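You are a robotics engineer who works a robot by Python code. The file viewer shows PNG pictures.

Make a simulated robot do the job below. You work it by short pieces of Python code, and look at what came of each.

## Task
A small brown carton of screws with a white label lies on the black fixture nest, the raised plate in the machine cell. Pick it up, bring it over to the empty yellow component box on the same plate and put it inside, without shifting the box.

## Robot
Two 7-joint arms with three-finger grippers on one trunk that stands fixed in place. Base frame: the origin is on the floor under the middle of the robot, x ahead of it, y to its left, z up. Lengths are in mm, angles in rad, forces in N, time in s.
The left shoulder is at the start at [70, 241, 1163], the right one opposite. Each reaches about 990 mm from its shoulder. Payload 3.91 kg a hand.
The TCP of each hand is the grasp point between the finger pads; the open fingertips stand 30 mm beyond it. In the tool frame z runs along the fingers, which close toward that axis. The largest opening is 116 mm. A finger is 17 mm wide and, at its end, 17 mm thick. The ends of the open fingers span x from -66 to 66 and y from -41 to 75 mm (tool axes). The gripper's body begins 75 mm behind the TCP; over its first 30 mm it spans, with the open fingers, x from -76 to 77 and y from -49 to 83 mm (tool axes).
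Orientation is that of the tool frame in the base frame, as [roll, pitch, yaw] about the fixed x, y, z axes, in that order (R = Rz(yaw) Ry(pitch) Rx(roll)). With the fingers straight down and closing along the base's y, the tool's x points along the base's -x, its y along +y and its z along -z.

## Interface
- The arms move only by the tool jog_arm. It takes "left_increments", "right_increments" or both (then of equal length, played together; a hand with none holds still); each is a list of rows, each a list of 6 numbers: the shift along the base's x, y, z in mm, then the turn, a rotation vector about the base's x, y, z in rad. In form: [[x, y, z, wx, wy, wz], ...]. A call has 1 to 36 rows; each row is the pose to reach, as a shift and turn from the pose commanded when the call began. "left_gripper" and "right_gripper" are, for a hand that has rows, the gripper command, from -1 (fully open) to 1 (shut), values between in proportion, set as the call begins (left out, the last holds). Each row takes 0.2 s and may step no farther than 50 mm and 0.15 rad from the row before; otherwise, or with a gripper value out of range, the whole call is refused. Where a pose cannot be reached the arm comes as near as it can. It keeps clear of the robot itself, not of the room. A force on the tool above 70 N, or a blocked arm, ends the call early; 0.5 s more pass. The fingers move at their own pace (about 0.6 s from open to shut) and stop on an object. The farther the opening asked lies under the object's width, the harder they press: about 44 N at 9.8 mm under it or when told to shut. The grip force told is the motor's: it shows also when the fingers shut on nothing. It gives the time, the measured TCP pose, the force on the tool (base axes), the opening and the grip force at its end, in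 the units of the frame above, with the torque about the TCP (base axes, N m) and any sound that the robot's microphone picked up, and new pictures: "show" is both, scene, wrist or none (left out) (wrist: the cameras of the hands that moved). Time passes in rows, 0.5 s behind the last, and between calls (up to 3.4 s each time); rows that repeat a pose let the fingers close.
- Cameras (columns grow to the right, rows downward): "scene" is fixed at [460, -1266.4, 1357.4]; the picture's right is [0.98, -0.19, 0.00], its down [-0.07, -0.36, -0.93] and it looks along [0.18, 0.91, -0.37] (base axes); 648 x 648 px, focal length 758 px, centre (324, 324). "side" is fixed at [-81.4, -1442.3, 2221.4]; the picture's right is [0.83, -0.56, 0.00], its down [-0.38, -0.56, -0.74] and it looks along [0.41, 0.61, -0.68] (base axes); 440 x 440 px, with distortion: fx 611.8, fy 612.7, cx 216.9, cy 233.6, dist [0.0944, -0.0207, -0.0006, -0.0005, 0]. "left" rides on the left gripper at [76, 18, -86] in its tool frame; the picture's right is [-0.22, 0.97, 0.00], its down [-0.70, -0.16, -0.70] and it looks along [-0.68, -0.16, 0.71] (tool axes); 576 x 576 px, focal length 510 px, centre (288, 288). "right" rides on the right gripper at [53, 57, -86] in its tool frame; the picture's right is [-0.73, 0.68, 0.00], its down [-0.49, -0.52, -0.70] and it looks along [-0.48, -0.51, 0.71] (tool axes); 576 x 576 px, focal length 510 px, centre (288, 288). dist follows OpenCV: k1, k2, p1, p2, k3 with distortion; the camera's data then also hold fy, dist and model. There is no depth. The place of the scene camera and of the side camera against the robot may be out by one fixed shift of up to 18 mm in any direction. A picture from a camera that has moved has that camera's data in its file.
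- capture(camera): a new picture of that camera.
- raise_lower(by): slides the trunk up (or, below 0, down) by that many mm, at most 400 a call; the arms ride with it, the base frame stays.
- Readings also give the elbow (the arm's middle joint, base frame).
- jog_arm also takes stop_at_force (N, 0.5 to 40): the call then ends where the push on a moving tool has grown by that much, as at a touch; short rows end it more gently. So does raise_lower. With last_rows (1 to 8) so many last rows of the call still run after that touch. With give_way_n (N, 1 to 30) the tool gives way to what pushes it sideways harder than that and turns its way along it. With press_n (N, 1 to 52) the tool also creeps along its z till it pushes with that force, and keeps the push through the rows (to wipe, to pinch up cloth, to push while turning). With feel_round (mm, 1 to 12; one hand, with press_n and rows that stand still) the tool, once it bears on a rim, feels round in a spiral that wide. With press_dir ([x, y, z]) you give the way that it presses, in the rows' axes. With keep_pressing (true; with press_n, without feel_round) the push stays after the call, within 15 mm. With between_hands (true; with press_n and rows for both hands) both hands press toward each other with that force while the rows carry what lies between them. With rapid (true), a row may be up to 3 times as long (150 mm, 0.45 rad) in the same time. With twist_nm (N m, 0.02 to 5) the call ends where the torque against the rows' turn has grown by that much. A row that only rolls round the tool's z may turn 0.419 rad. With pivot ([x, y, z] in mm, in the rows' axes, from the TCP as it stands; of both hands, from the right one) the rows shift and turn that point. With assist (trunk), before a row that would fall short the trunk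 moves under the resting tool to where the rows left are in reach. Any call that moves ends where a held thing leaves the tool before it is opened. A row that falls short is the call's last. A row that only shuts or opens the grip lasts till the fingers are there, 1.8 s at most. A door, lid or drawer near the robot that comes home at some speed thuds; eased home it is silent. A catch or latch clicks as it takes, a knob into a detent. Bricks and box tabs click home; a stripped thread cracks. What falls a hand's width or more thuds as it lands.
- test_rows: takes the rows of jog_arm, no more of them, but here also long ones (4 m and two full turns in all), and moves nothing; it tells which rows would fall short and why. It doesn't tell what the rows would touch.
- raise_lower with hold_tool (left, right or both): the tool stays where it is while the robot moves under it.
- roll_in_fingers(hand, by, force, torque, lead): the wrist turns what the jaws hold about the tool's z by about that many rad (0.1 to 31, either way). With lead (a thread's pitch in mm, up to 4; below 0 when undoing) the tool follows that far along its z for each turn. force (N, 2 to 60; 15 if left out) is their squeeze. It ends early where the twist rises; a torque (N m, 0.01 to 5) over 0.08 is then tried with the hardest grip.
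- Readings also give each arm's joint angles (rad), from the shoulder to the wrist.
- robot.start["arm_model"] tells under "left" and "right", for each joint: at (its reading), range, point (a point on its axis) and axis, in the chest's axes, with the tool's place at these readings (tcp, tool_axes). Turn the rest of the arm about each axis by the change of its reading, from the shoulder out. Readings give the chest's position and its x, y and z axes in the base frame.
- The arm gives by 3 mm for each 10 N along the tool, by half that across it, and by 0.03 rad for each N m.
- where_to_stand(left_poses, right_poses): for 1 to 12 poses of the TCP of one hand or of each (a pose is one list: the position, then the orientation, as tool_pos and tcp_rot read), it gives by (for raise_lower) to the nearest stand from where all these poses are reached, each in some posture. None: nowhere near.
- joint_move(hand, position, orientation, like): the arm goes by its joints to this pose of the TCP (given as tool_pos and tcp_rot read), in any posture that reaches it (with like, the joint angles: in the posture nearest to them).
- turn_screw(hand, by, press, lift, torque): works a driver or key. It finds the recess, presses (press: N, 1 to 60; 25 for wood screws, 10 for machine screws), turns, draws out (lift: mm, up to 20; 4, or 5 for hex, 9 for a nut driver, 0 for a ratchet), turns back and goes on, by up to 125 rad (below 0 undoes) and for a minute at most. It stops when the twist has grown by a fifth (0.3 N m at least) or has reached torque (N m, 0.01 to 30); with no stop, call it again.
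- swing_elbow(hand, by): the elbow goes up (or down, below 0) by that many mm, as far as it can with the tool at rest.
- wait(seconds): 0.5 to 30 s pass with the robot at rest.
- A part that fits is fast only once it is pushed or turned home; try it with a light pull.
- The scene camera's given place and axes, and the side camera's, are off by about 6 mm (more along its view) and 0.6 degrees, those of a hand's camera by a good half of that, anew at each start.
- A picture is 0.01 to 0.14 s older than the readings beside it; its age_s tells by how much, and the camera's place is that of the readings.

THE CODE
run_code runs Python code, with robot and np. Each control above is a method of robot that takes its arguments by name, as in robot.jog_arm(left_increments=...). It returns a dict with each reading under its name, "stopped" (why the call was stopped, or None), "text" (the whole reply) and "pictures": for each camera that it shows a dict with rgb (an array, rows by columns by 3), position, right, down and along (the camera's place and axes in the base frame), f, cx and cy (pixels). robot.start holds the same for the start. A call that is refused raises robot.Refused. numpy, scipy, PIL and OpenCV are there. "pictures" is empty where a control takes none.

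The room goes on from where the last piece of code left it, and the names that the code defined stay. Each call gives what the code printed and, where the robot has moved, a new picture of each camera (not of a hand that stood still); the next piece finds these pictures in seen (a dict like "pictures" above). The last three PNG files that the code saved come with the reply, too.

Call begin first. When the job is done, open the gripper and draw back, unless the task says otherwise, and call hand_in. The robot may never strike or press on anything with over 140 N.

Request:
begin()

```text
The code runs in /workdir/runs/start0.
time: 0.0
left_tool_pos: [513.3, -38.1, 1317.1]
left_tcp_rot: [3.14, -0.001, -3.141]
left_ft_force: [0.9, -0.8, -0.9]
left_wrist_torque: [0.01, 0.01, 0.01]
left_opening: 115.9
left_grasp_force: 0.2
left_joint angles: [2.786, 0.026, 0.805, 1.311, 0.36, -1.943, 1.393]
left_elbow: [219.8, 227.7, 1502.7]
right_tool_pos: [485.9, -519.3, 1222.6]
right_tcp_rot: [3.139, 0.0, 3.141]
right_ft_force: [-0.7, 0.4, 0.0]
right_wrist_torque: [0.02, -0.02, -0.02]
right_opening: 116.1
right_grasp_force: 0.1
right_joint angles: [2.889, 1.236, 0.688, 1.614, 0.916, 2.548, 2.391]
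right_elbow: [130.0, -583.5, 1297.1]
trunk travel left (down, up): [-700.0, 140.0]
chest position: [3.7, -4.2, 1162.5]
chest axes: [[1.0, 0.0, -0.0031], [0.0, 1.0, 0.0022], [0.0031, -0.0022, 1.0]]
at 0 s; pictures: scene, right, left, side
```

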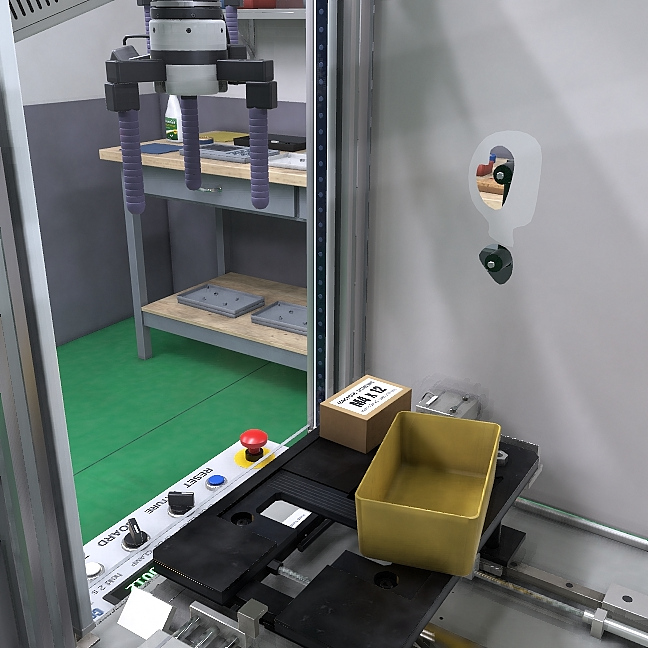

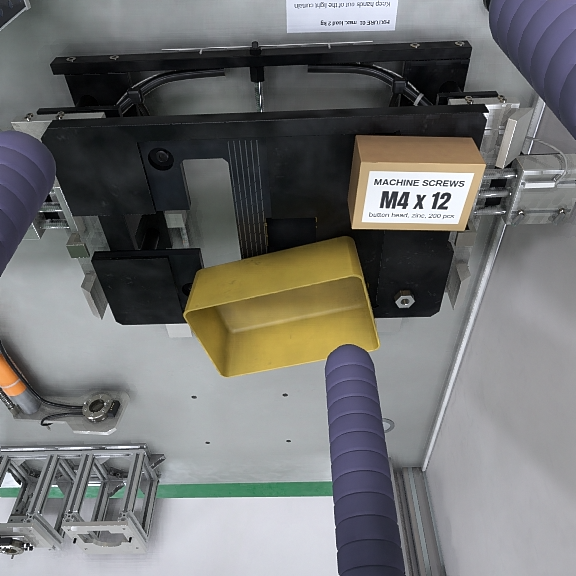

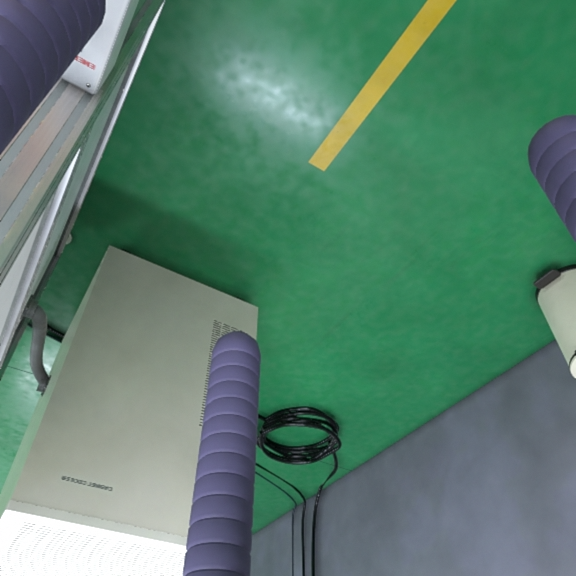

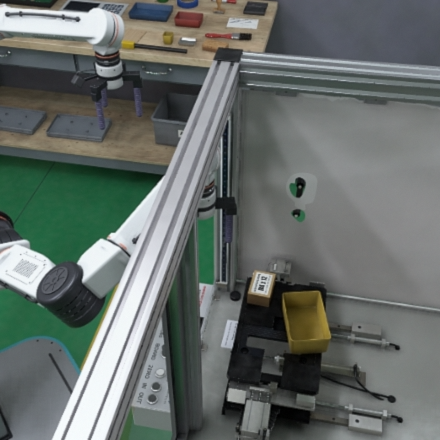

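```python
from PIL import Image
import cv2
S=robot.start
print(S.keys())
for k,p in S['pictures'].items():
    print(k,{a:(np.round(b,4).tolist() if not isinstance(b,str) else b) for a,b in p.items() if a!='rgb'})
print(S['arm_model'])
def crop(p,box,s,name):
    im=Image.fromarray(np.asarray(p['rgb']).astype(np.uint8)).crop(box)
    im=im.resize((im.width*s,im.height*s),Image.BICUBIC); im.save(name)
P0=S['pictures']
crop(P0['scene'],(300,350,560,610),4,'a.png')
crop(P0['right'],(170,110,510,400),3,'b.png')
crop(P0['side'],(200,240,360,400),6,'c.png')
```

```text
dict_keys(['stopped', 'text', 'time', 'left_tool_pos', 'left_tcp_rot', 'left_ft_force', 'left_wrist_torque', 'left_opening', 'left_grasp_force', 'left_joint angles', 'left_elbow', 'right_tool_pos', 'right_tcp_rot', 'right_ft_force', 'right_wrist_torque', 'right_opening', 'right_grasp_force', 'right_joint angles', 'right_elbow', 'trunk travel left (down, up)', 'chest position', 'chest axes', 'pictures', 'arm_model'])
scene {'position': [460.0, -1266.4, 1357.4], 'right': [0.9809, -0.1947, 0.0], 'down': [-0.0712, -0.3586, -0.9308], 'along': [0.1812, 0.913, -0.3656], 'f': 757.6, 'cx': 324.0, 'cy': 324.0, 'age_s': 0.12}
right {'position': [432.7, -461.7, 1307.9], 'right': [0.7323, 0.681, -0.0021], 'down': [0.4882, -0.5228, 0.6988], 'along': [0.4748, -0.5128, -0.7154], 'f': 509.9, 'cx': 288.0, 'cy': 288.0, 'age_s': 0.11}
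left {'position': [438.0, -18.9, 1403.7], 'right': [0.2234, 0.9747, 0.0005], 'down': [0.6967, -0.16, 0.6994], 'along': [0.6818, -0.1559, -0.7147], 'f': 509.9, 'cx': 288.0, 'cy': 288.0, 'age_s': 0.118}
side {'position': [-81.4, -1442.3, 2221.4], 'right': [0.8289, -0.5594, 0.0], 'down': [-0.3787, -0.561, -0.7361], 'along': [0.4118, 0.6101, -0.6769], 'f': 611.8, 'cx': 216.9, 'cy': 233.6, 'fy': 612.7, 'dist': [0.0944, -0.0207, -0.0006, -0.0005, 0.0], 'model': 'radial', 'age_s': 0.124}
{'left': {'at': [2.78502, 0.02635, 0.80442, 1.31022, 0.35919, -1.94273, 1.39242], 'range': [[-1.15192, 2.96706], [-0.40143, 2.56563], [-2.56563, 2.56563], [0.03491, 2.51327], [-2.86234, 2.86234], [-2.86234, 2.86234], [-3.00197, 3.00197]], 'point': [[66.4, 167.6, 0.2], [66.4, 243.6, 0.0], [104.9, 246.7, 104.2], [215.9, 230.6, 340.0], [311.6, 151.6, 374.8], [503.6, -31.1, 382.4], [503.9, -31.3, 327.4]], 'axis': [[0.0, -1.0, 0.0022], [-0.9382, 0.0008, 0.3462], [-0.346, -0.0284, -0.9378], [0.6696, 0.6926, -0.2681], [-0.7241, 0.6891, -0.0284], [-0.8548, -0.152, 0.4962], [-0.0052, 0.0034, 1.0]], 'slides': [False, False, False, False, False, False, False], 'tcp': [504.8, -31.9, 157.4], 'tool_axes': [[-1.0, 0.0, -0.0052], [0.0001, 1.0, -0.0034], [0.0052, -0.0034, -1.0]]}, 'right': {'at': [2.88852, 1.23552, 0.68818, 1.61408, 0.9163, 2.54801, 2.39128], 'range': [[-1.15192, 2.96706], [-0.40143, 2.56563], [-2.56563, 2.56563], [0.03491, 2.51327], [-2.86234, 2.86234], [-2.86234, 2.86234], [-3.00197, 3.00197]], 'point': [[66.4, -162.5, 0.9], [66.4, -238.4, 1.1], [75.5, -343.2, 36.7], [125.7, -580.8, 132.5], [241.0, -580.0, 190.3], [477.6, -513.6, 289.8], [477.9, -513.8, 234.8]], 'axis': [[0.0, -1.0, 0.0022], [0.9689, -0.0006, -0.2475], [0.0814, -0.9436, 0.3209], [-0.4349, 0.2561, 0.8633], [0.8924, 0.2504, 0.3753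], [0.5931, 0.6317, -0.4992], [0.0053, -0.0034, -1.0]], 'slides': [False, False, False, False, False, False, False], 'tcp': [478.8, -514.4, 64.8], 'tool_axes': [[-1.0, 0.0001, -0.0053], [0.0001, 1.0, -0.0034], [0.0053, -0.0034, -1.0]]}}
at 0 s; pictures: a.png, b.png, c.png
```

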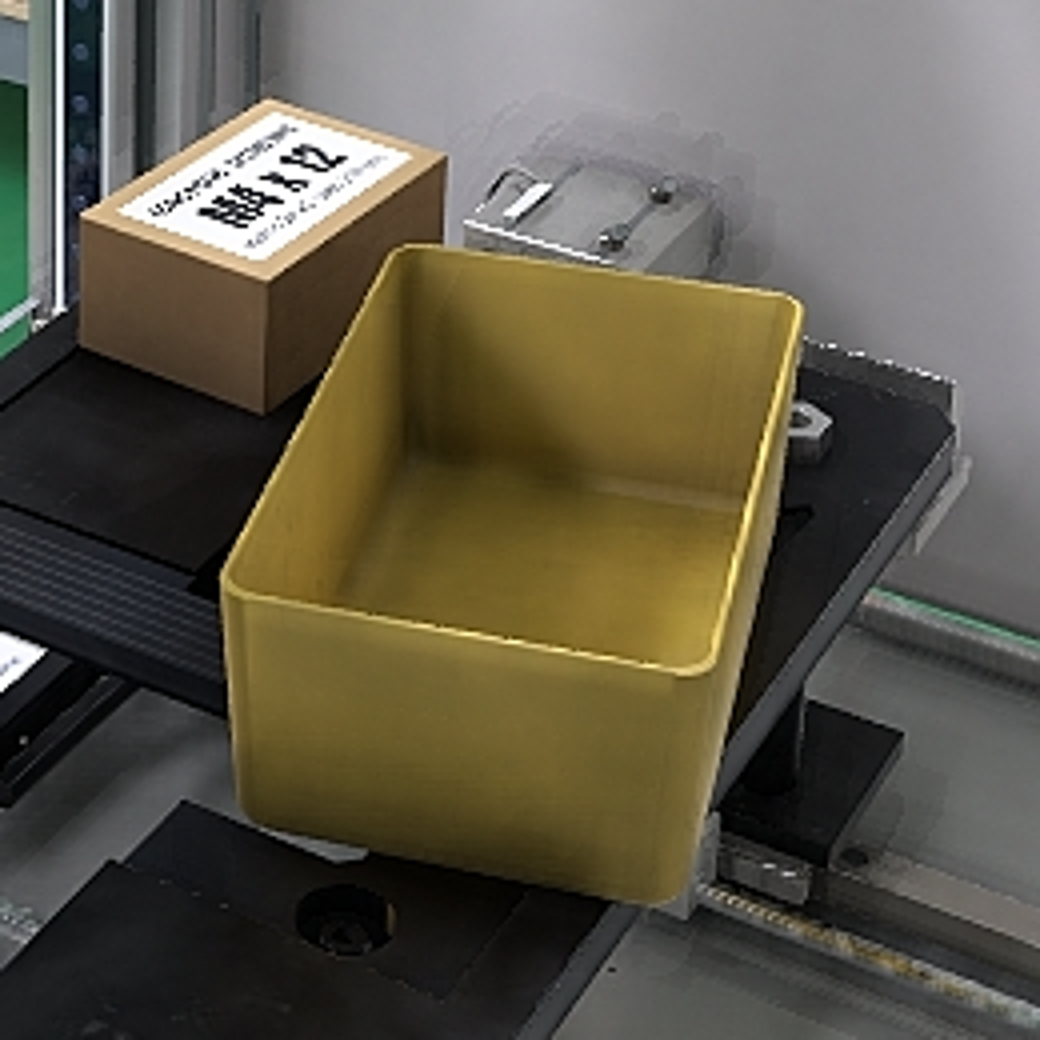

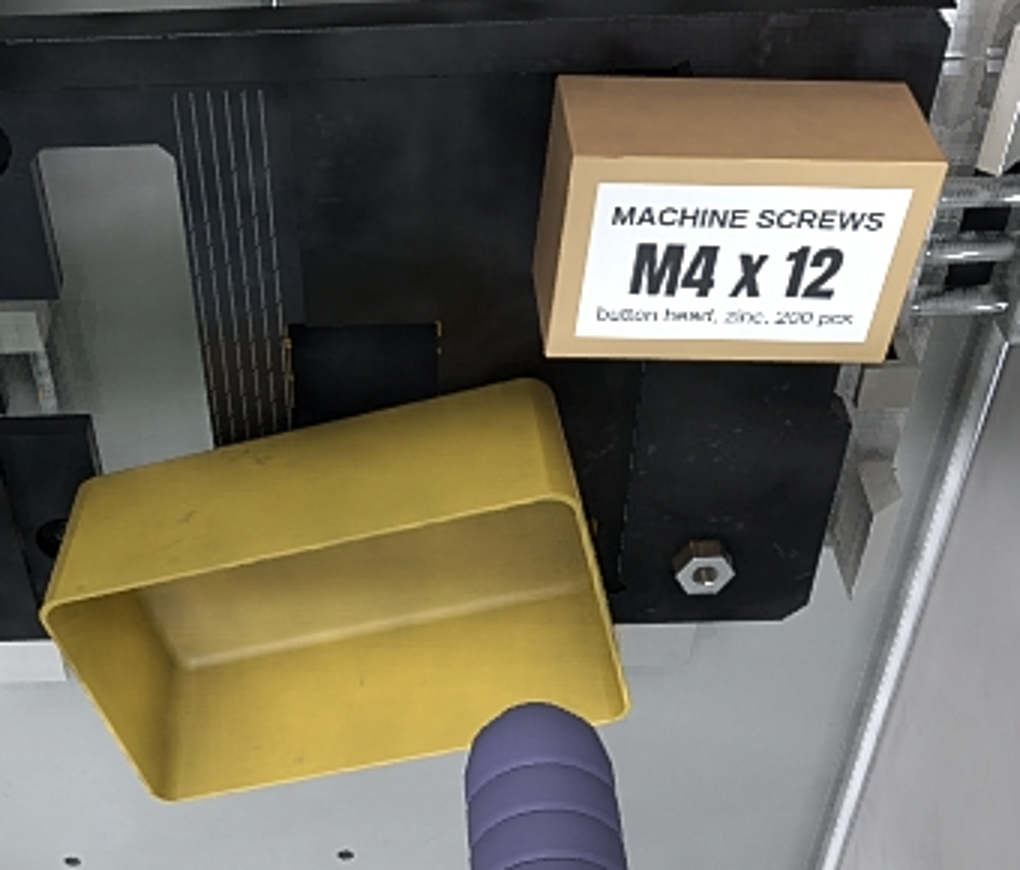

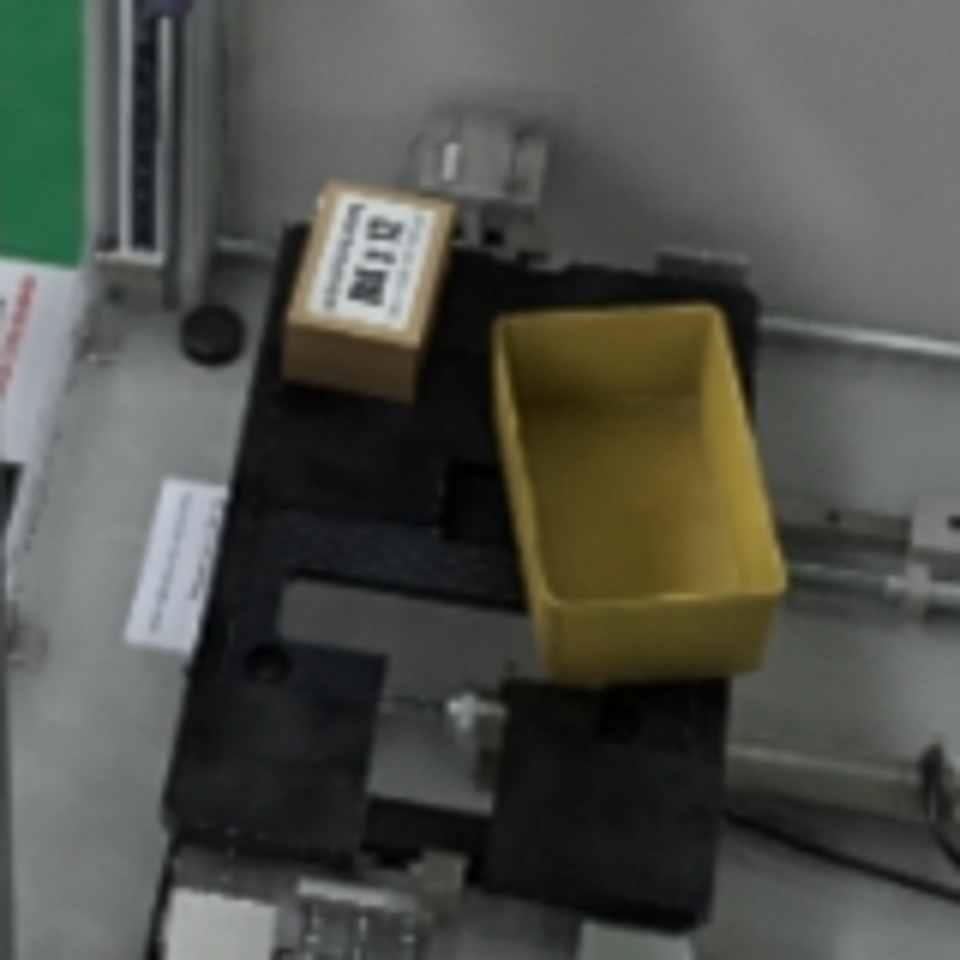

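```python
def ray(p,u,v):
    fy=p.get('fy',p['f'])
    if 'dist' in p:
        K=np.array([[p['f'],0,p['cx']],[0,fy,p['cy']],[0,0,1]])
        x,y=cv2.undistortPoints(np.array([[[u,v]]],float),K,np.array(p['dist']))[0,0]
    else:
        x,y=(u-p['cx'])/p['f'],(v-p['cy'])/fy
    d=x*np.array(p['right'])+y*np.array(p['down'])+np.array(p['along'])
    return np.array(p['position'],float),d/np.linalg.norm(d)
def tri(rays):
    A=np.zeros((3,3));b=np.zeros(3)
    for o,d in rays:
        M=np.eye(3)-np.outer(d,d);A+=M;b+=M@o
    x=np.linalg.solve(A,b)
    return x,[round(float(np.linalg.norm(np.cross(x-o,d))),1) for o,d in rays]
def atz(r,z):
    o,d=r; return o+d*(z-o[2])/d[2]
def proj(p,X):
    X=np.array(X,float)-np.array(p['position'])
    x,y,z=X@np.array(p['right']),X@np.array(p['down']),X@np.array(p['along'])
    if 'dist' in p:
        K=np.array([[p['f'],0,p['cx']],[0,p['fy'],p['cy']],[0,0,1]])
        return cv2.projectPoints(np.array([[x,y,z]]),np.zeros(3),np.zeros(3),K,np.array(p['dist']))[0][0,0]
    return np.array([p['cx']+p['f']*x/z,p['cy']+p['f']*y/z])
sc=lambda u,v:ray(P0['scene'],300+u/4,350+v/4)
rt=lambda u,v:ray(P0['right'],170+u/3,110+v/3)
sd=lambda u,v:ray(P0['side'],200+u/6,240+v/6)
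pts={'A':((80,215),(574,154),(286,318)),'B':((268,281),(546,356),(419,346)),'C':((447,156),(884,362),(455,203)),'D':((268,99),(947,162),(331,182)),
'Ab':((79,345),(558,75),(281,378)),
'nl':((222,590),(40,607),(543,605)),'nr':((712,678),(160,803),(788,594)),'fr':((804,297),(632,716),(718,303)),'fl':((397,243),(578,492),(492,315))}
np.set_printoptions(precision=1,suppress=True)
T={}
for k,(a,b,c) in pts.items():
    T[k]=tri([sc(*a),rt(*b),sd(*c)])[0]
    print(k,tri([sc(*a),rt(*b),sd(*c)]),tri([sc(*a),rt(*b)]))
for a,b in ['AB','BC','CD','DA',('A','Ab'),('nl','nr'),('nr','fr'),('fr','fl'),('fl','nl')]:
    d=T[b]-T[a];print(a,b,np.linalg.norm(d),np.degrees(np.arctan2(d[1],d[0])))
```

```text
A (array([ 600. , -567.8,  986.4]), [5.6, 3.0, 7.4]) (array([ 596.5, -564.5,  986.8]), [1.7, 1.7])
B (array([ 640., -613.,  986.]), [6.1, 3.0, 7.6]) (array([ 636.2, -609. ,  986.9]), [1.6, 1.6])
C (array([ 706.6, -553. ,  986.2]), [6.7, 2.9, 8.3]) (array([ 702.1, -549.5,  987.2]), [1.9, 1.9])
D (array([ 666.7, -509.4,  986.4]), [6.5, 3.7, 8.9]) (array([ 662.3, -505.7,  987.5]), [1.5, 1.5])
Ab (array([ 599.4, -567.9,  947.3]), [5.4, 2.8, 6.8]) (array([ 596.3, -564.7,  947.9]), [1.9, 1.9])
nl (array([ 588.5, -766.5, 1003.7]), [3.6, 1.7, 4.1]) (array([ 586.6, -763.4, 1004. ]), [1.0, 1.0])
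nr (array([ 673.1, -817.7, 1005.8]), [4.8, 2.3, 5.8]) (array([ 670.4, -813.4, 1006.3]), [0.4, 0.4])
fr (array([ 753.3, -680.3, 1005.6]), [6.1, 2.5, 7.6]) (array([ 749. , -676.4, 1006.4]), [0.8, 0.8])
fl (array([ 668.3, -629.3, 1003.4]), [5.9, 2.2, 6.5]) (array([ 664.9, -626. , 1004.1]), [2.2, 2.2])
A B 60.387738906898555 -48.569868202560684
B C 89.71452591582882 42.03975896944166
C D 59.05271928906575 132.46700832954855
D A 88.64145117020774 -138.82117197028484
A Ab 39.12318702769749 -165.1161434140261
nl nr 98.9426364652374 -31.156869281875
nr fr 159.03861906285658 59.71931755122585
fr fl 99.141672469503 149.03954503444572
fl nl 158.7021698959008 -120.20796902549043
at 0 s; pictures: none, as the robot has not moved
```

```python
s=lambda u,v:ray(P0['scene'],u,v); r_=lambda u,v:ray(P0['right'],u,v); d_=lambda u,v:ray(P0['side'],u,v)
e1=np.array([np.cos(np.radians(42.5)),np.sin(np.radians(42.5)),0]); e2=np.array([e1[1],-e1[0],0])
cell=lambda X:np.array([X@e1,X@e2,X[2]])
for n,rs in {'knob':[s(492,264),d_(297,215)],'knob2':[s(499,174),d_(298,187)],'nut':[s(500,455),r_(405,300)]}.items():
    X,e=tri(rs);print(n,X,e,cell(X))
print('carton',cell(np.array([650,-558,987])),'box',cell(np.array([668,-720,1005])),'tcp',cell(np.array(S['right_tool_pos'])),'elbow',cell(np.array(S['right_elbow'])))
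crop(P0['scene'],(60,0,400,230),3,'a.png')
crop(P0['side'],(0,0,440,440),2,'b.png')
crop(P0['scene'],(0,0,648,648),2,'c.png')
```

```text
knob [ 809.1 -506.3 1113.6] [7.4, 7.4] [ 254.5  919.9 1113.6]
knob2 [ 807.6 -502.2 1211.7] [4.4, 4.4] [ 256.1  915.8 1211.7]
nut [ 764.2 -648.5  953.6] [0.0, 0.0] [125.3 994.4 953.6]
carton [102.3 850.5 987. ] box [   6.1  982.1 1005. ] tcp [   7.4  711.1 1222.6] elbow [-298.4  518.  1297.1]
at 0 s; pictures: a.png, b.png, c.png
```

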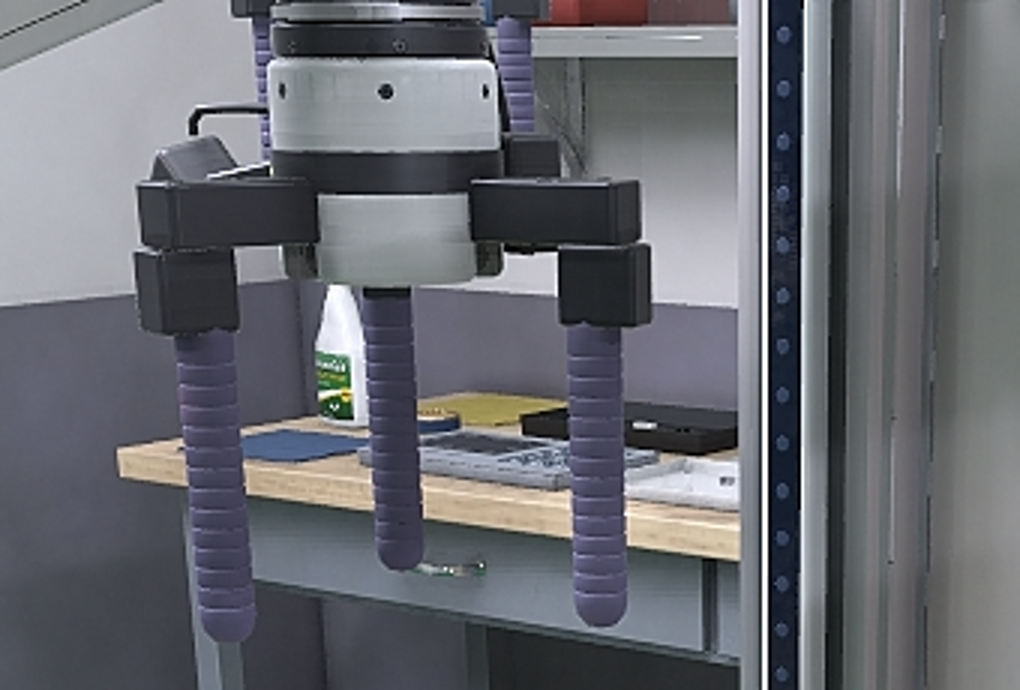

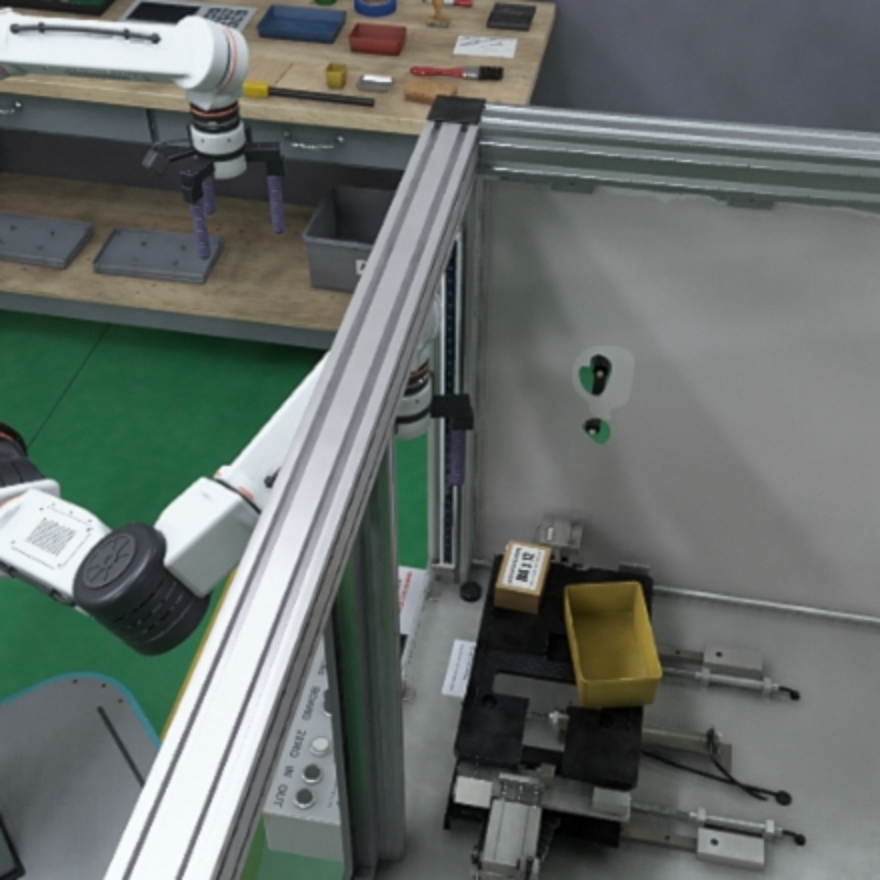

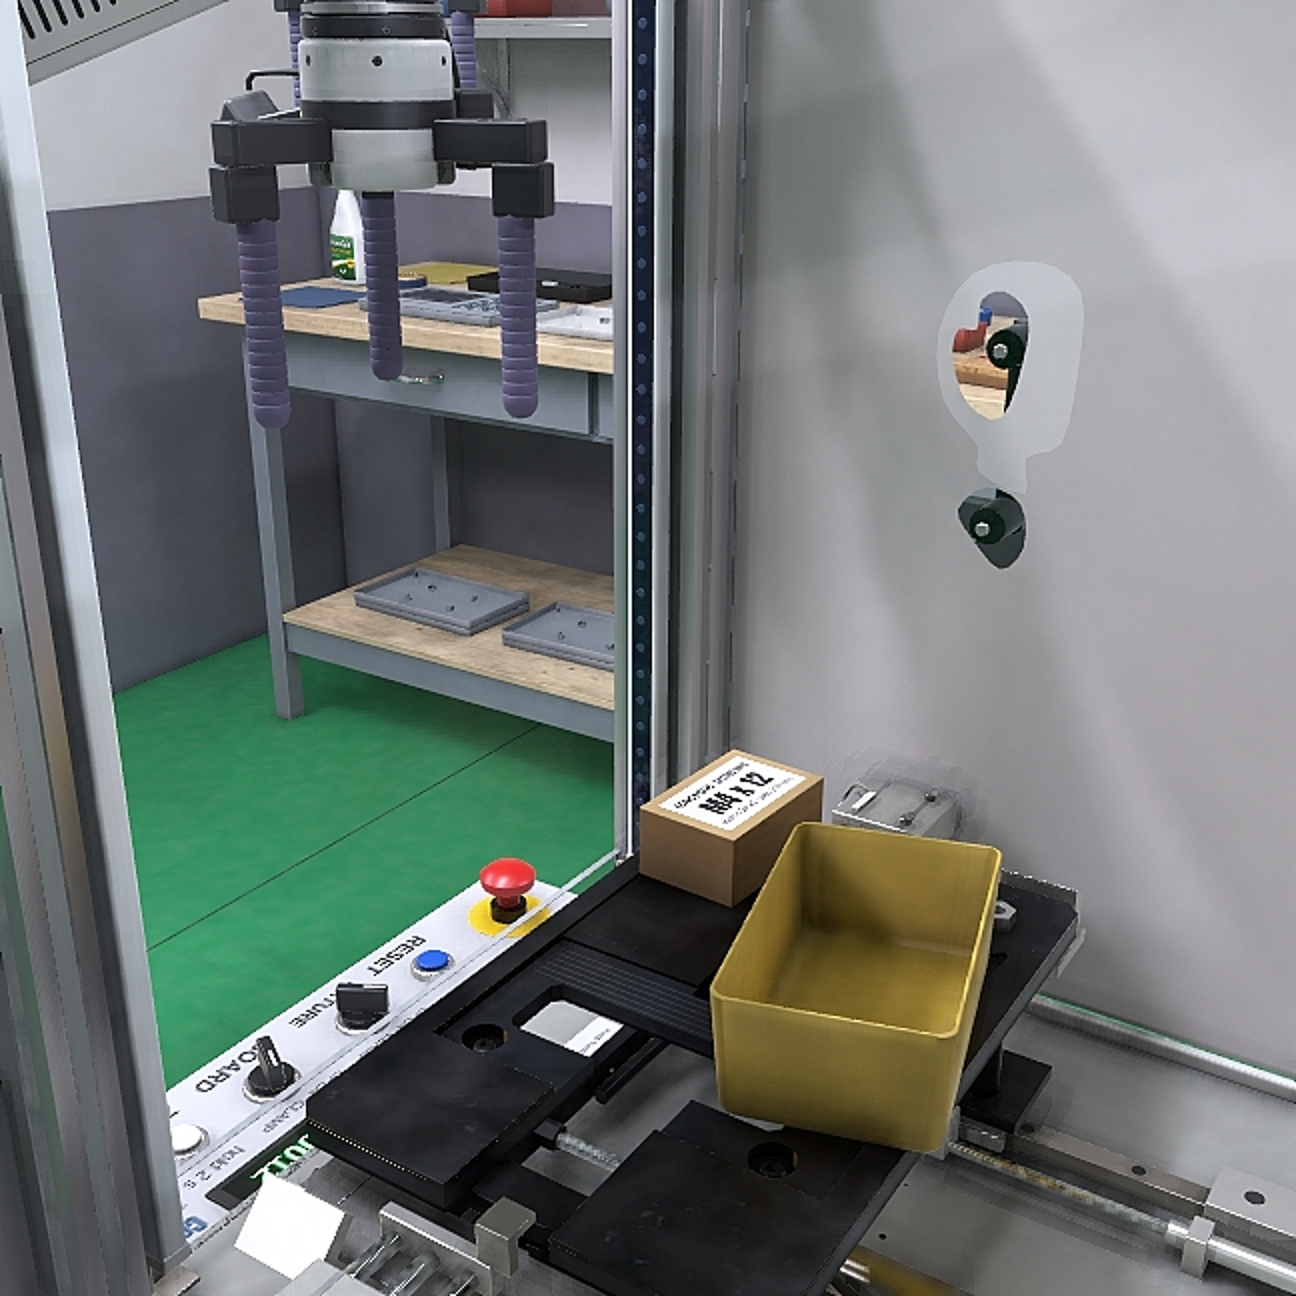

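```python
def plan(r1,r2):
    (o1,d1),(o2,d2)=r1,r2
    t=np.linalg.solve(np.array([d1[:2],-d2[:2]]).T,(o2-o1)[:2]);return cell(o1+t[0]*d1),cell(o2+t[1]*d2)
print('far curtain',plan(s(321,300),d_(225,250)))
print('near post edge',plan(s(85,630),d_(180,425)), plan(s(85,630),d_(172,400)))
# rays in the plane b = const
def atb(r,b):
    o,d=r;t=(b-o@e2)/(d@e2);return cell(o+t*d)
for b in (700,720,740,760,780):
    print(b,'near post scene',atb(s(85,630),b),atb(s(14,40),b),'side',atb(d_(202,425),b),'beam top',atb(d_(228,55),b),'beam low',atb(d_(236,95),b),'bar',atb(s(15,42),b),atb(s(110,0),b))
print(robot.where_to_stand(right_poses=[[650,-558,985,np.pi,0,np.pi-0.84],[668,-720,990,np.pi,0,np.pi-0.52],[650,-558,1100,np.pi,0,np.pi-0.84],[668,-720,1100,np.pi,0,np.pi-0.52]]))
print(robot.test_rows(right_increments=[[60,-60,-90,0,0,0],[164,-39,-130,0,0,-0.84],[164,-39,-240,0,0,-0.84],[164,-39,-130,0,0,-0.84],[182,-201,-130,0,0,-0.52],[182,-201,-240,0,0,-0.52]]))
```

```text
far curtain (array([ 157. ,  745.9, 1058.6]), array([ 157. ,  745.9, 1037.9]))
near post edge (array([-177.3,  697.2,  791.9]), array([-177.3,  697.2,  664. ])) (array([-163.1,  674.3,  768.3]), array([-163.1,  674.3,  758. ]))
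700 near post scene [-179.1  700.   794.8] [-166.1  700.  1348. ] side [ 33.7 700.  312.2] beam top [ 371.5  700.  1504.6] beam low [ 484.4  700.  1330.1] bar [-165.5  700.  1346.6] [ -73.   700.  1377.7]
720 near post scene [-191.5  720.   815.5] [-179.   720.  1348.3] side [-35.6 720.  436. ] beam top [ 280.3  720.  1551.1] beam low [ 385.9  720.  1387.9] bar [-178.4  720.  1346.9] [ -89.3  720.  1377. ]
740 near post scene [-203.8  740.   836.2] [-191.8  740.  1348.7] side [-104.8  740.   559.8] beam top [ 189.1  740.  1597.6] beam low [ 287.4  740.  1445.7] bar [-191.3  740.  1347.3] [-105.6  740.  1376.2]
760 near post scene [-216.2  760.   856.8] [-204.7  760.  1349. ] side [-174.1  760.   683.6] beam top [  97.9  760.  1644.1] beam low [ 188.9  760.  1503.5] bar [-204.2  760.  1347.7] [-121.9  760.  1375.5]
780 near post scene [-228.6  780.   877.5] [-217.6  780.  1349.3] side [-243.4  780.   807.4] beam top [   6.7  780.  1690.6] beam low [  90.4  780.  1561.3] bar [-217.1  780.  1348.1] [-138.1  780.  1374.7]
{'stopped': None, 'text': 'by: None', 'by': None, 'pictures': {}}
{'stopped': None, 'text': 'right hand would fall short: row 5, 6 (row 5: the arm is stretched; short by 28.0 mm and 0.052 rad; no clear posture reaches the last pose from here; it does with the tool turned by [-0.122, -0.227, 0.0] rad about the base axes; with assist the robot looks for a place from which the rows are in reach)', 'right hand would fall short': 'row 5, 6 (row 5: the arm is stretched; short by 28.0 mm and 0.052 rad; no clear posture reaches the last pose from here; it does with the tool turned by [-0.122, -0.227, 0.0] rad about the base axes; with assist the robot looks for a place from which the rows are in reach)', 'pictures': {}}
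at 0 s; pictures: scene, side
```

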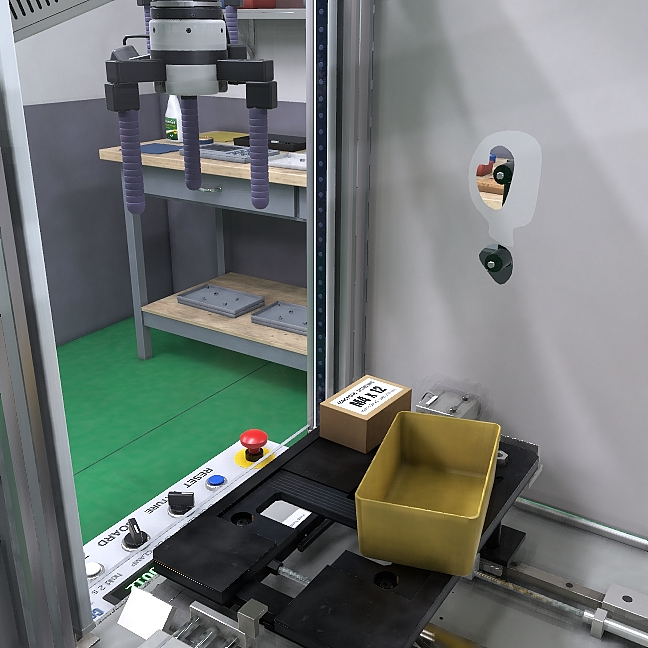

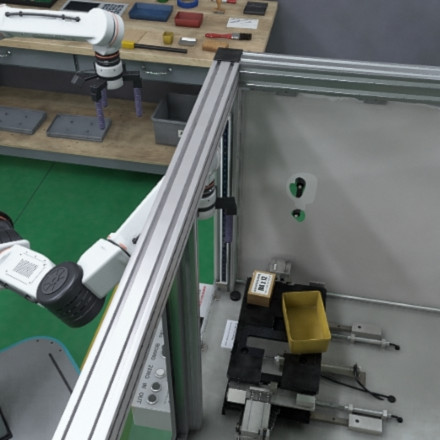

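```python
from scipy.spatial.transform import Rotation as Rot
base=lambda a,b,z:a*e1+b*e2+np.array([0,0,z])
last=S
def Rdown(deg): # tool y at this base azimuth, fingers down
    return Rot.from_euler('xyz',[np.pi,0,np.pi+np.radians(deg-90)])
def rows_to(pos,R,step=15,astep=0.08,hold=1):
    p=np.array(last['right_tool_pos']);R0=Rot.from_euler('xyz',last['right_tcp_rot'])
    d=np.array(pos)-p; w=(R*R0.inv()).as_rotvec()
    n=int(max(1,np.ceil(np.linalg.norm(d)/step),np.ceil(np.linalg.norm(w)/astep)))
    rows=[list(map(float,np.r_[d,w]*(i+1)/n)) for i in range(n)]
    return rows+[rows[-1]]*hold
def rep(r):
    global last
    last=r
    p=np.array(r['right_tool_pos']);el=np.array(r['right_elbow'])
    w=cell(p)[:2];e=cell(el)[:2];u=(w-e)/np.linalg.norm(w-e);q=np.array([-208,728])-e
    print('stopped',r['stopped'],'| tcp',p,'cell',cell(p),'rot',[round(x,3) for x in r['right_tcp_rot']],'F',r['right_ft_force'],'T',r['right_wrist_torque'],'open',r['right_opening'],'grip',r['right_grasp_force'])
    print('   elbow cell',cell(el),'post dist',round(abs(u[0]*q[1]-u[1]*q[0])),'joints',r['right_joint angles'],'chest',r['chest position'], {k:v for k,v in r.items() if 'sound' in k})
def go(pos,R,step=15,astep=0.08,hold=1,**k):
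    r=robot.jog_arm(right_increments=rows_to(pos,R,step,astep,hold),**k);rep(r);return r
def pose(p,R): return list(map(float,p))+list(map(float,R.as_euler('xyz')))
u150=np.array([np.cos(np.radians(150)),np.sin(np.radians(150)),0])
bx=np.array([668,-720,0])+31*u150
L=[(base(30,740,1130),Rdown(132.5)),(base(50,817,1080),Rdown(132.5)),(base(102,817,1060),Rdown(132.5)),(base(102,817,985),Rdown(132.5)),(base(102,817,1070),Rdown(132.5)),(bx+[0,0,1070],Rdown(150)),(bx+[0,0,985],Rdown(150))]
print(robot.where_to_stand(right_poses=[pose(*l) for l in L])['text'])
print(robot.test_rows(right_increments=[rows_to(*l)[-1] for l in L])['text'])
r=go(*L[0],show='both',stop_at_force=15); P1=r['pictures']
```

```text
by: None
every row is in reach
stopped None | tcp [ 522.9 -525.9 1129.5] cell [  30.2  741.  1129.5] rot [-3.14, -0.002, -2.401] F [-0.5, 0.6, 0.4] T [-0.04, -0.02, -0.01] open 116.1 grip 0.1
   elbow cell [-292.9  533.4 1263.2] post dist 118 joints [2.691, 1.293, 0.721, 1.648, 1.033, 2.25, 1.855] chest [3.8, -4.2, 1162.2] {}
at 5 s; pictures: scene, right, side
```

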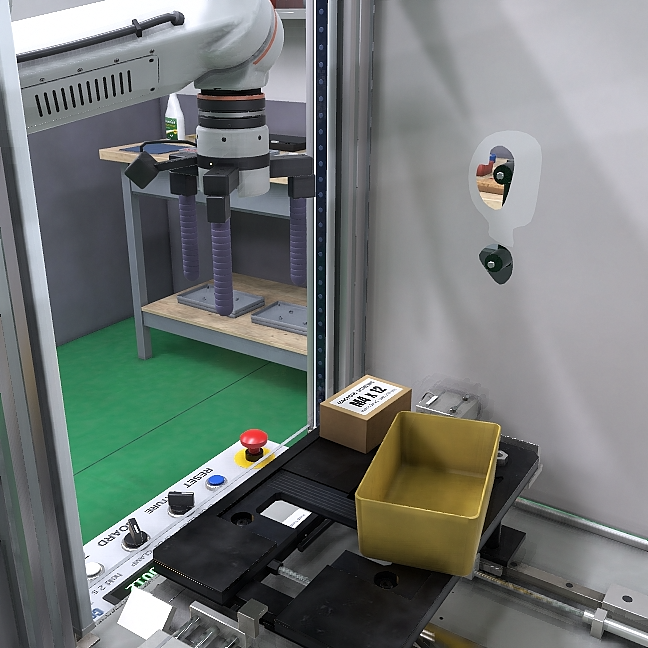

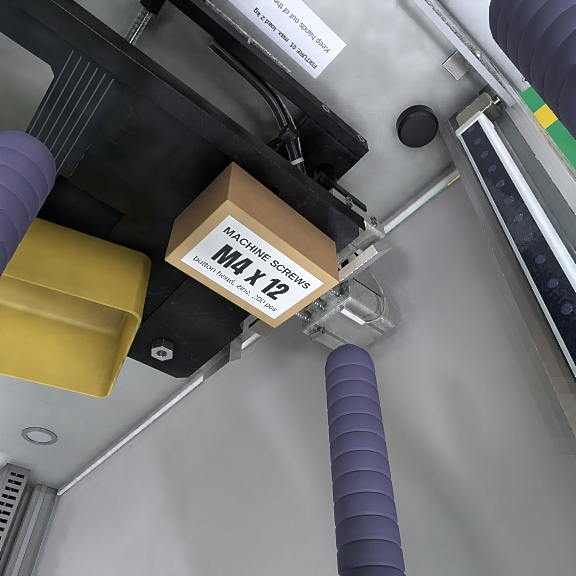

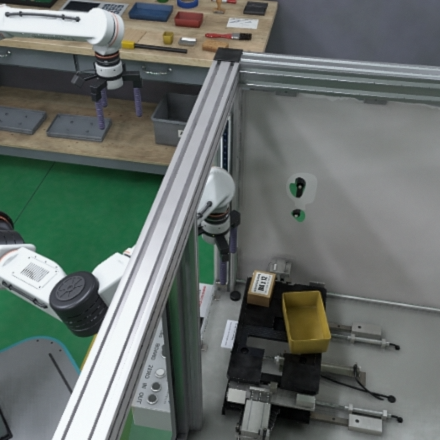

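```python
r=go(base(50,817,1085),Rdown(132.5),show='both',stop_at_force=15); P2=r['pictures']
crop(P1['right'],(150,150,350,350),5,'a.png')
crop(P2['right'],(130,60,430,360),4,'b.png')
```

```text
stopped None | tcp [ 586.9 -568.4 1085.3] cell [  48.7  815.6 1085.3] rot [3.141, -0.001, -2.403] F [0.2, 0.4, 0.4] T [-0.03, 0.03, 0.02] open 116.1 grip 0.0
   elbow cell [-244.7  551.6 1271.9] post dist 107 joints [2.438, 1.173, 0.773, 1.391, 1.183, 2.025, 1.829] chest [4.1, -4.2, 1161.8] {}
at 9 s; pictures: scene, right, side, a.png, b.png
```

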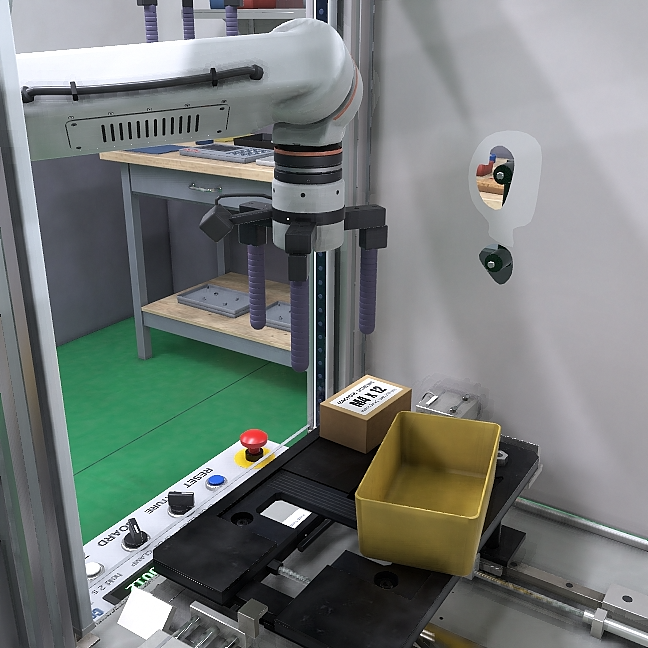

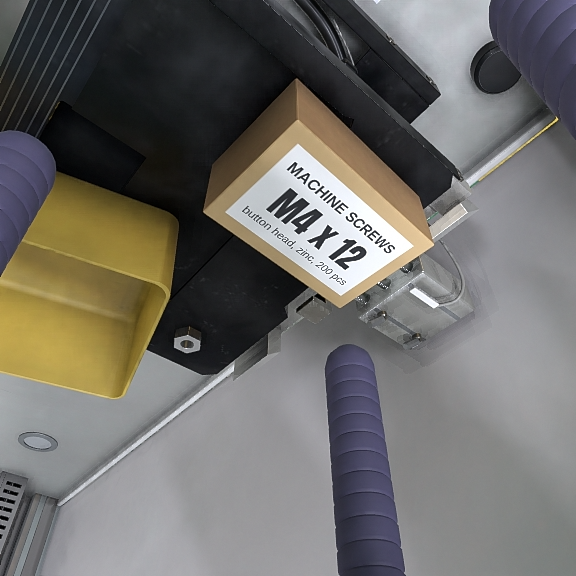

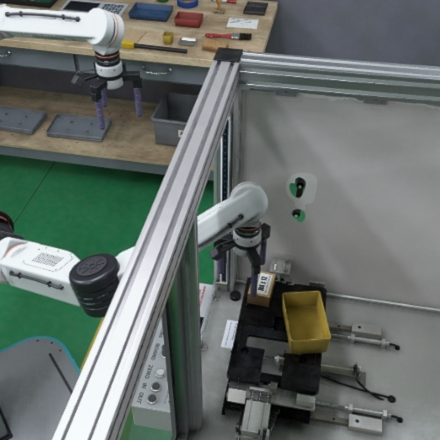

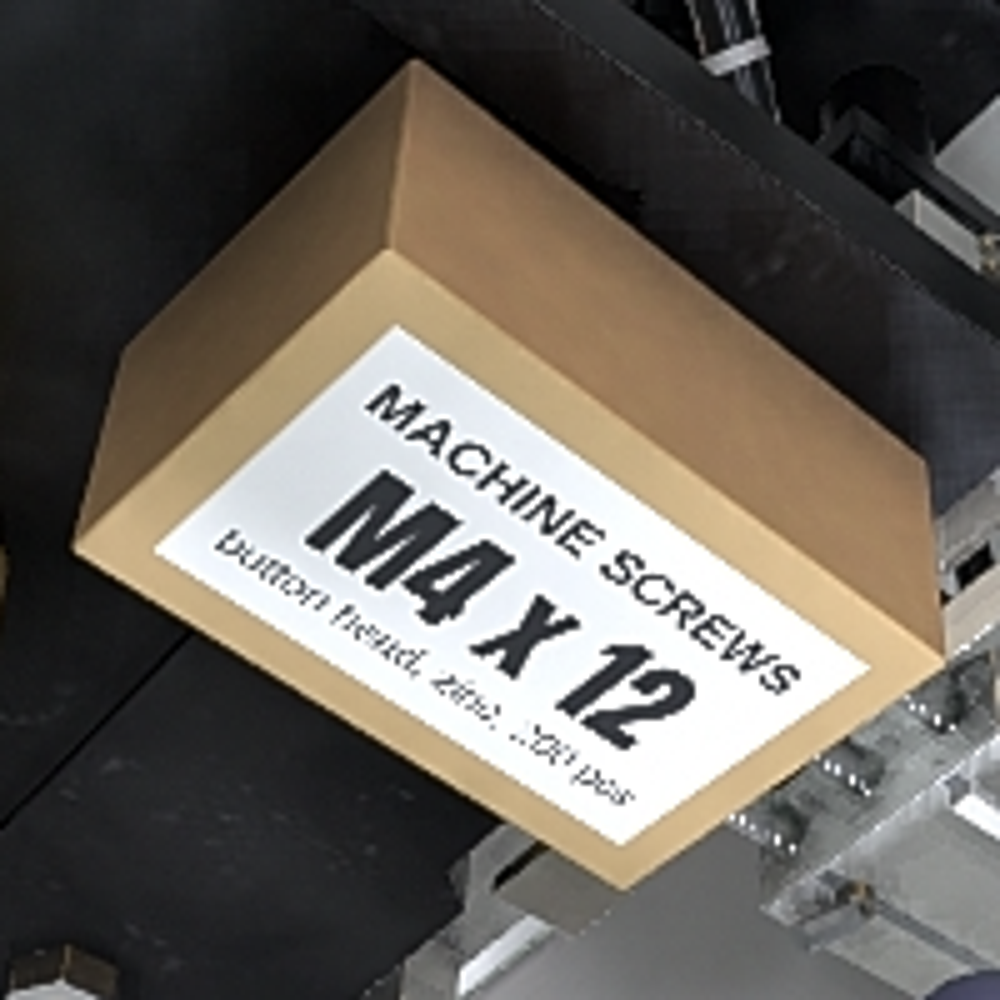

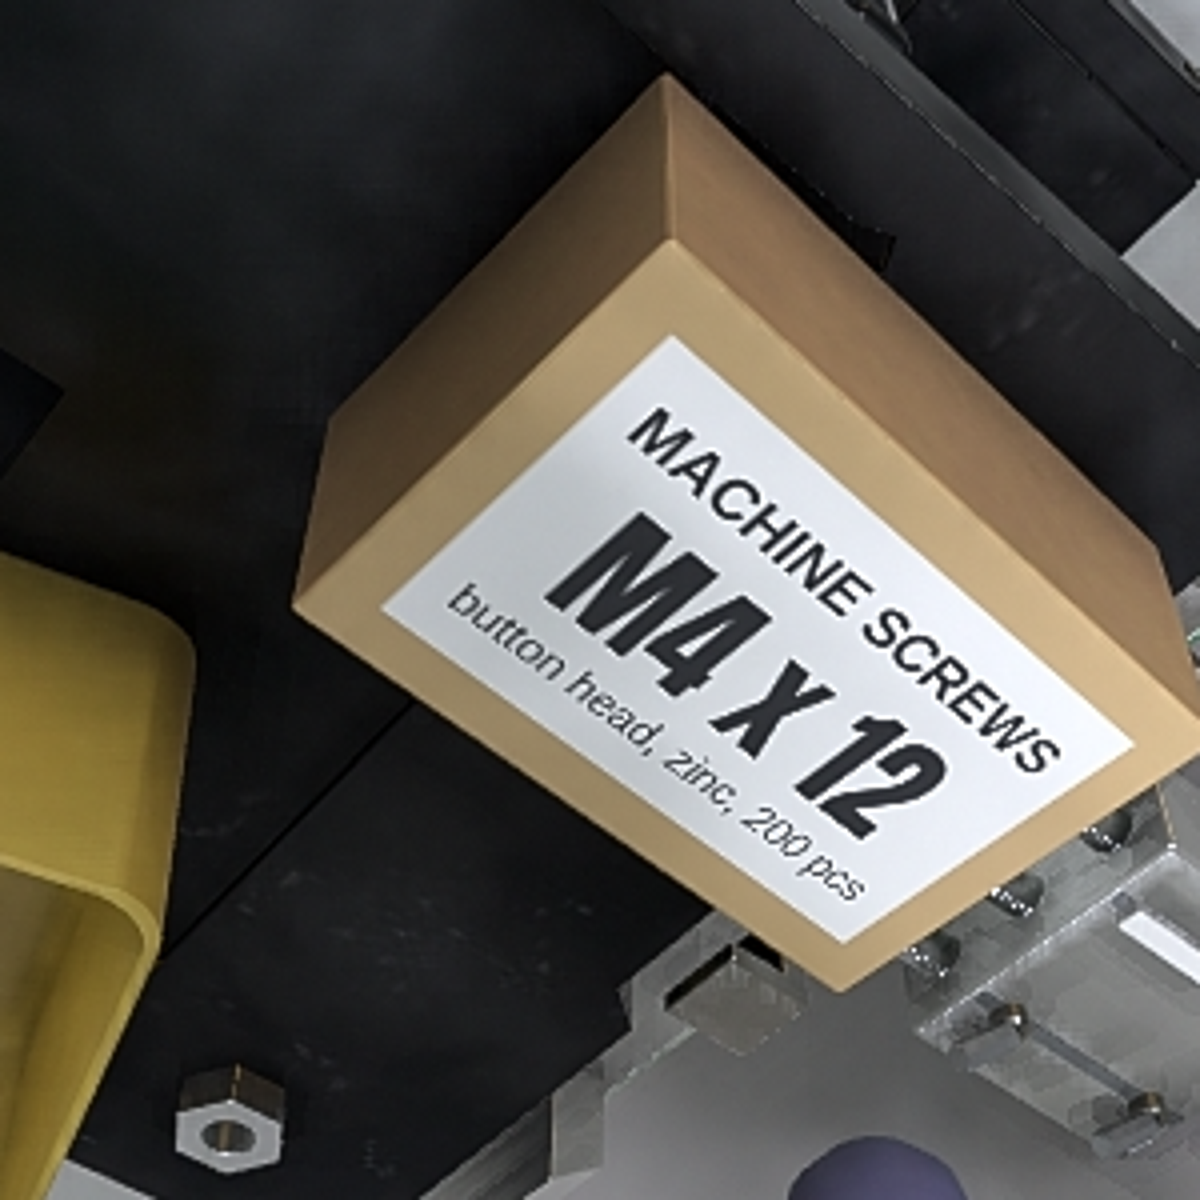

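```python
from scipy.optimize import least_squares
from scipy import ndimage as ndi
def purple(p):
    im=np.asarray(p['rgb']).astype(float);im=cv2.GaussianBlur(im,(0,0),0.8)
    R,G,B=im[...,0],im[...,1],im[...,2]
    m=((B-G)/(B+5)>0.17)&(R>G-2)&(B>45)
    m=ndi.binary_opening(ndi.binary_fill_holes(ndi.binary_closing(np.pad(m,5,mode='edge'),iterations=2)),iterations=3)[5:-5,5:-5]
    return m
def toolpose(r): return np.array(r['right_tool_pos']),Rot.from_euler('xyz',r['right_tcp_rot'])
def fingers(op,z):
    r=op/2+8.5
    return [np.array([r*np.cos(t),r*np.sin(t),z]) for t in np.radians([90,210,330])]
def overlay(p,r,box,s,name,extra=[]):
    im=np.asarray(p['rgb']).astype(np.uint8)[box[1]:box[3],box[0]:box[2]]
    im=cv2.resize(im,None,fx=s,fy=s,interpolation=cv2.INTER_CUBIC)
    t,R=toolpose(r)
    for z in (21.5,0,-20,-40):
      for f in fingers(r['right_opening'],z):
        X=t+R.apply(f);uv=proj(p,X);dep=(X-np.array(p['position']))@np.array(p['along'])
        if dep>10 and z==21.5: cv2.circle(im,tuple(int(round(x)) for x in (uv-box[:2])*s),int(8.5*p['f']/dep*s),(255,0,0),1)
        if dep>10: cv2.circle(im,tuple(int(round(x)) for x in (uv-box[:2])*s),2,(255,255,0),-1)
    for X in extra: cv2.circle(im,tuple(int(round(x)) for x in (proj(p,X)-box[:2])*s),3,(0,255,0),-1)
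    Image.fromarray(im).save(name)
R2=r
overlay(P2['right'],r,np.array([0,0,576,576]),2,'a.png')
overlay(P2['scene'],r,np.array([220,220,440,460]),5,'b.png')
h1=lambda u,v:ray(P1['right'],150+u/5,150+v/5); h2=lambda u,v:ray(P2['right'],130+u/4,60+v/4)
o1={'A':(390,248),'B':(73,550),'C':(624,892),'D':(946,659),'Ab':(414,58),'Bb':(124,353),'Db':(925,460)}
o2={'A':(673,239),'B':(292,605),'C':(839,995),'D':(1216,728),'Ab':(666,73),'Bb':(331,418),'Db':(1158,548)}
o0={'A':(574,154),'B':(546,356),'C':(884,362),'D':(947,162),'Ab':(558,75),'Db':(905,82),'Bb':(533,272)}
for k in o1:
    X,e=tri([h1(*o1[k]),h2(*o2[k]),rt(*o0[k])]);print(k,X,cell(X),e)
Image.fromarray((purple(P2['right'])*255).astype(np.uint8)).save('c.png')
```

```text
A [ 600.3 -565.9  985.2] [ 60.2 822.8 985.2] [1.0, 0.2, 1.2]
B [ 638.9 -610.5  986.9] [ 58.6 881.7 986.9] [1.0, 0.5, 1.2]
C [ 706.7 -551.1  986.3] [148.7 883.7 986.3] [1.0, 0.5, 1.4]
D [ 666.3 -506.7  985.6] [149.  823.7 985.6] [1.2, 0.5, 0.9]
Ab [ 600.5 -566.4  945.5] [ 60.1 823.2 945.5] [1.1, 0.1, 1.1]
Bb [ 638.2 -610.2  949.2] [ 58.3 881.  949.2] [1.0, 0.4, 1.0]
Db [ 666.3 -506.6  947.2] [149.  823.7 947.2] [0.9, 0.4, 1.3]
at 9 s; pictures: a.png, b.png, c.png
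```

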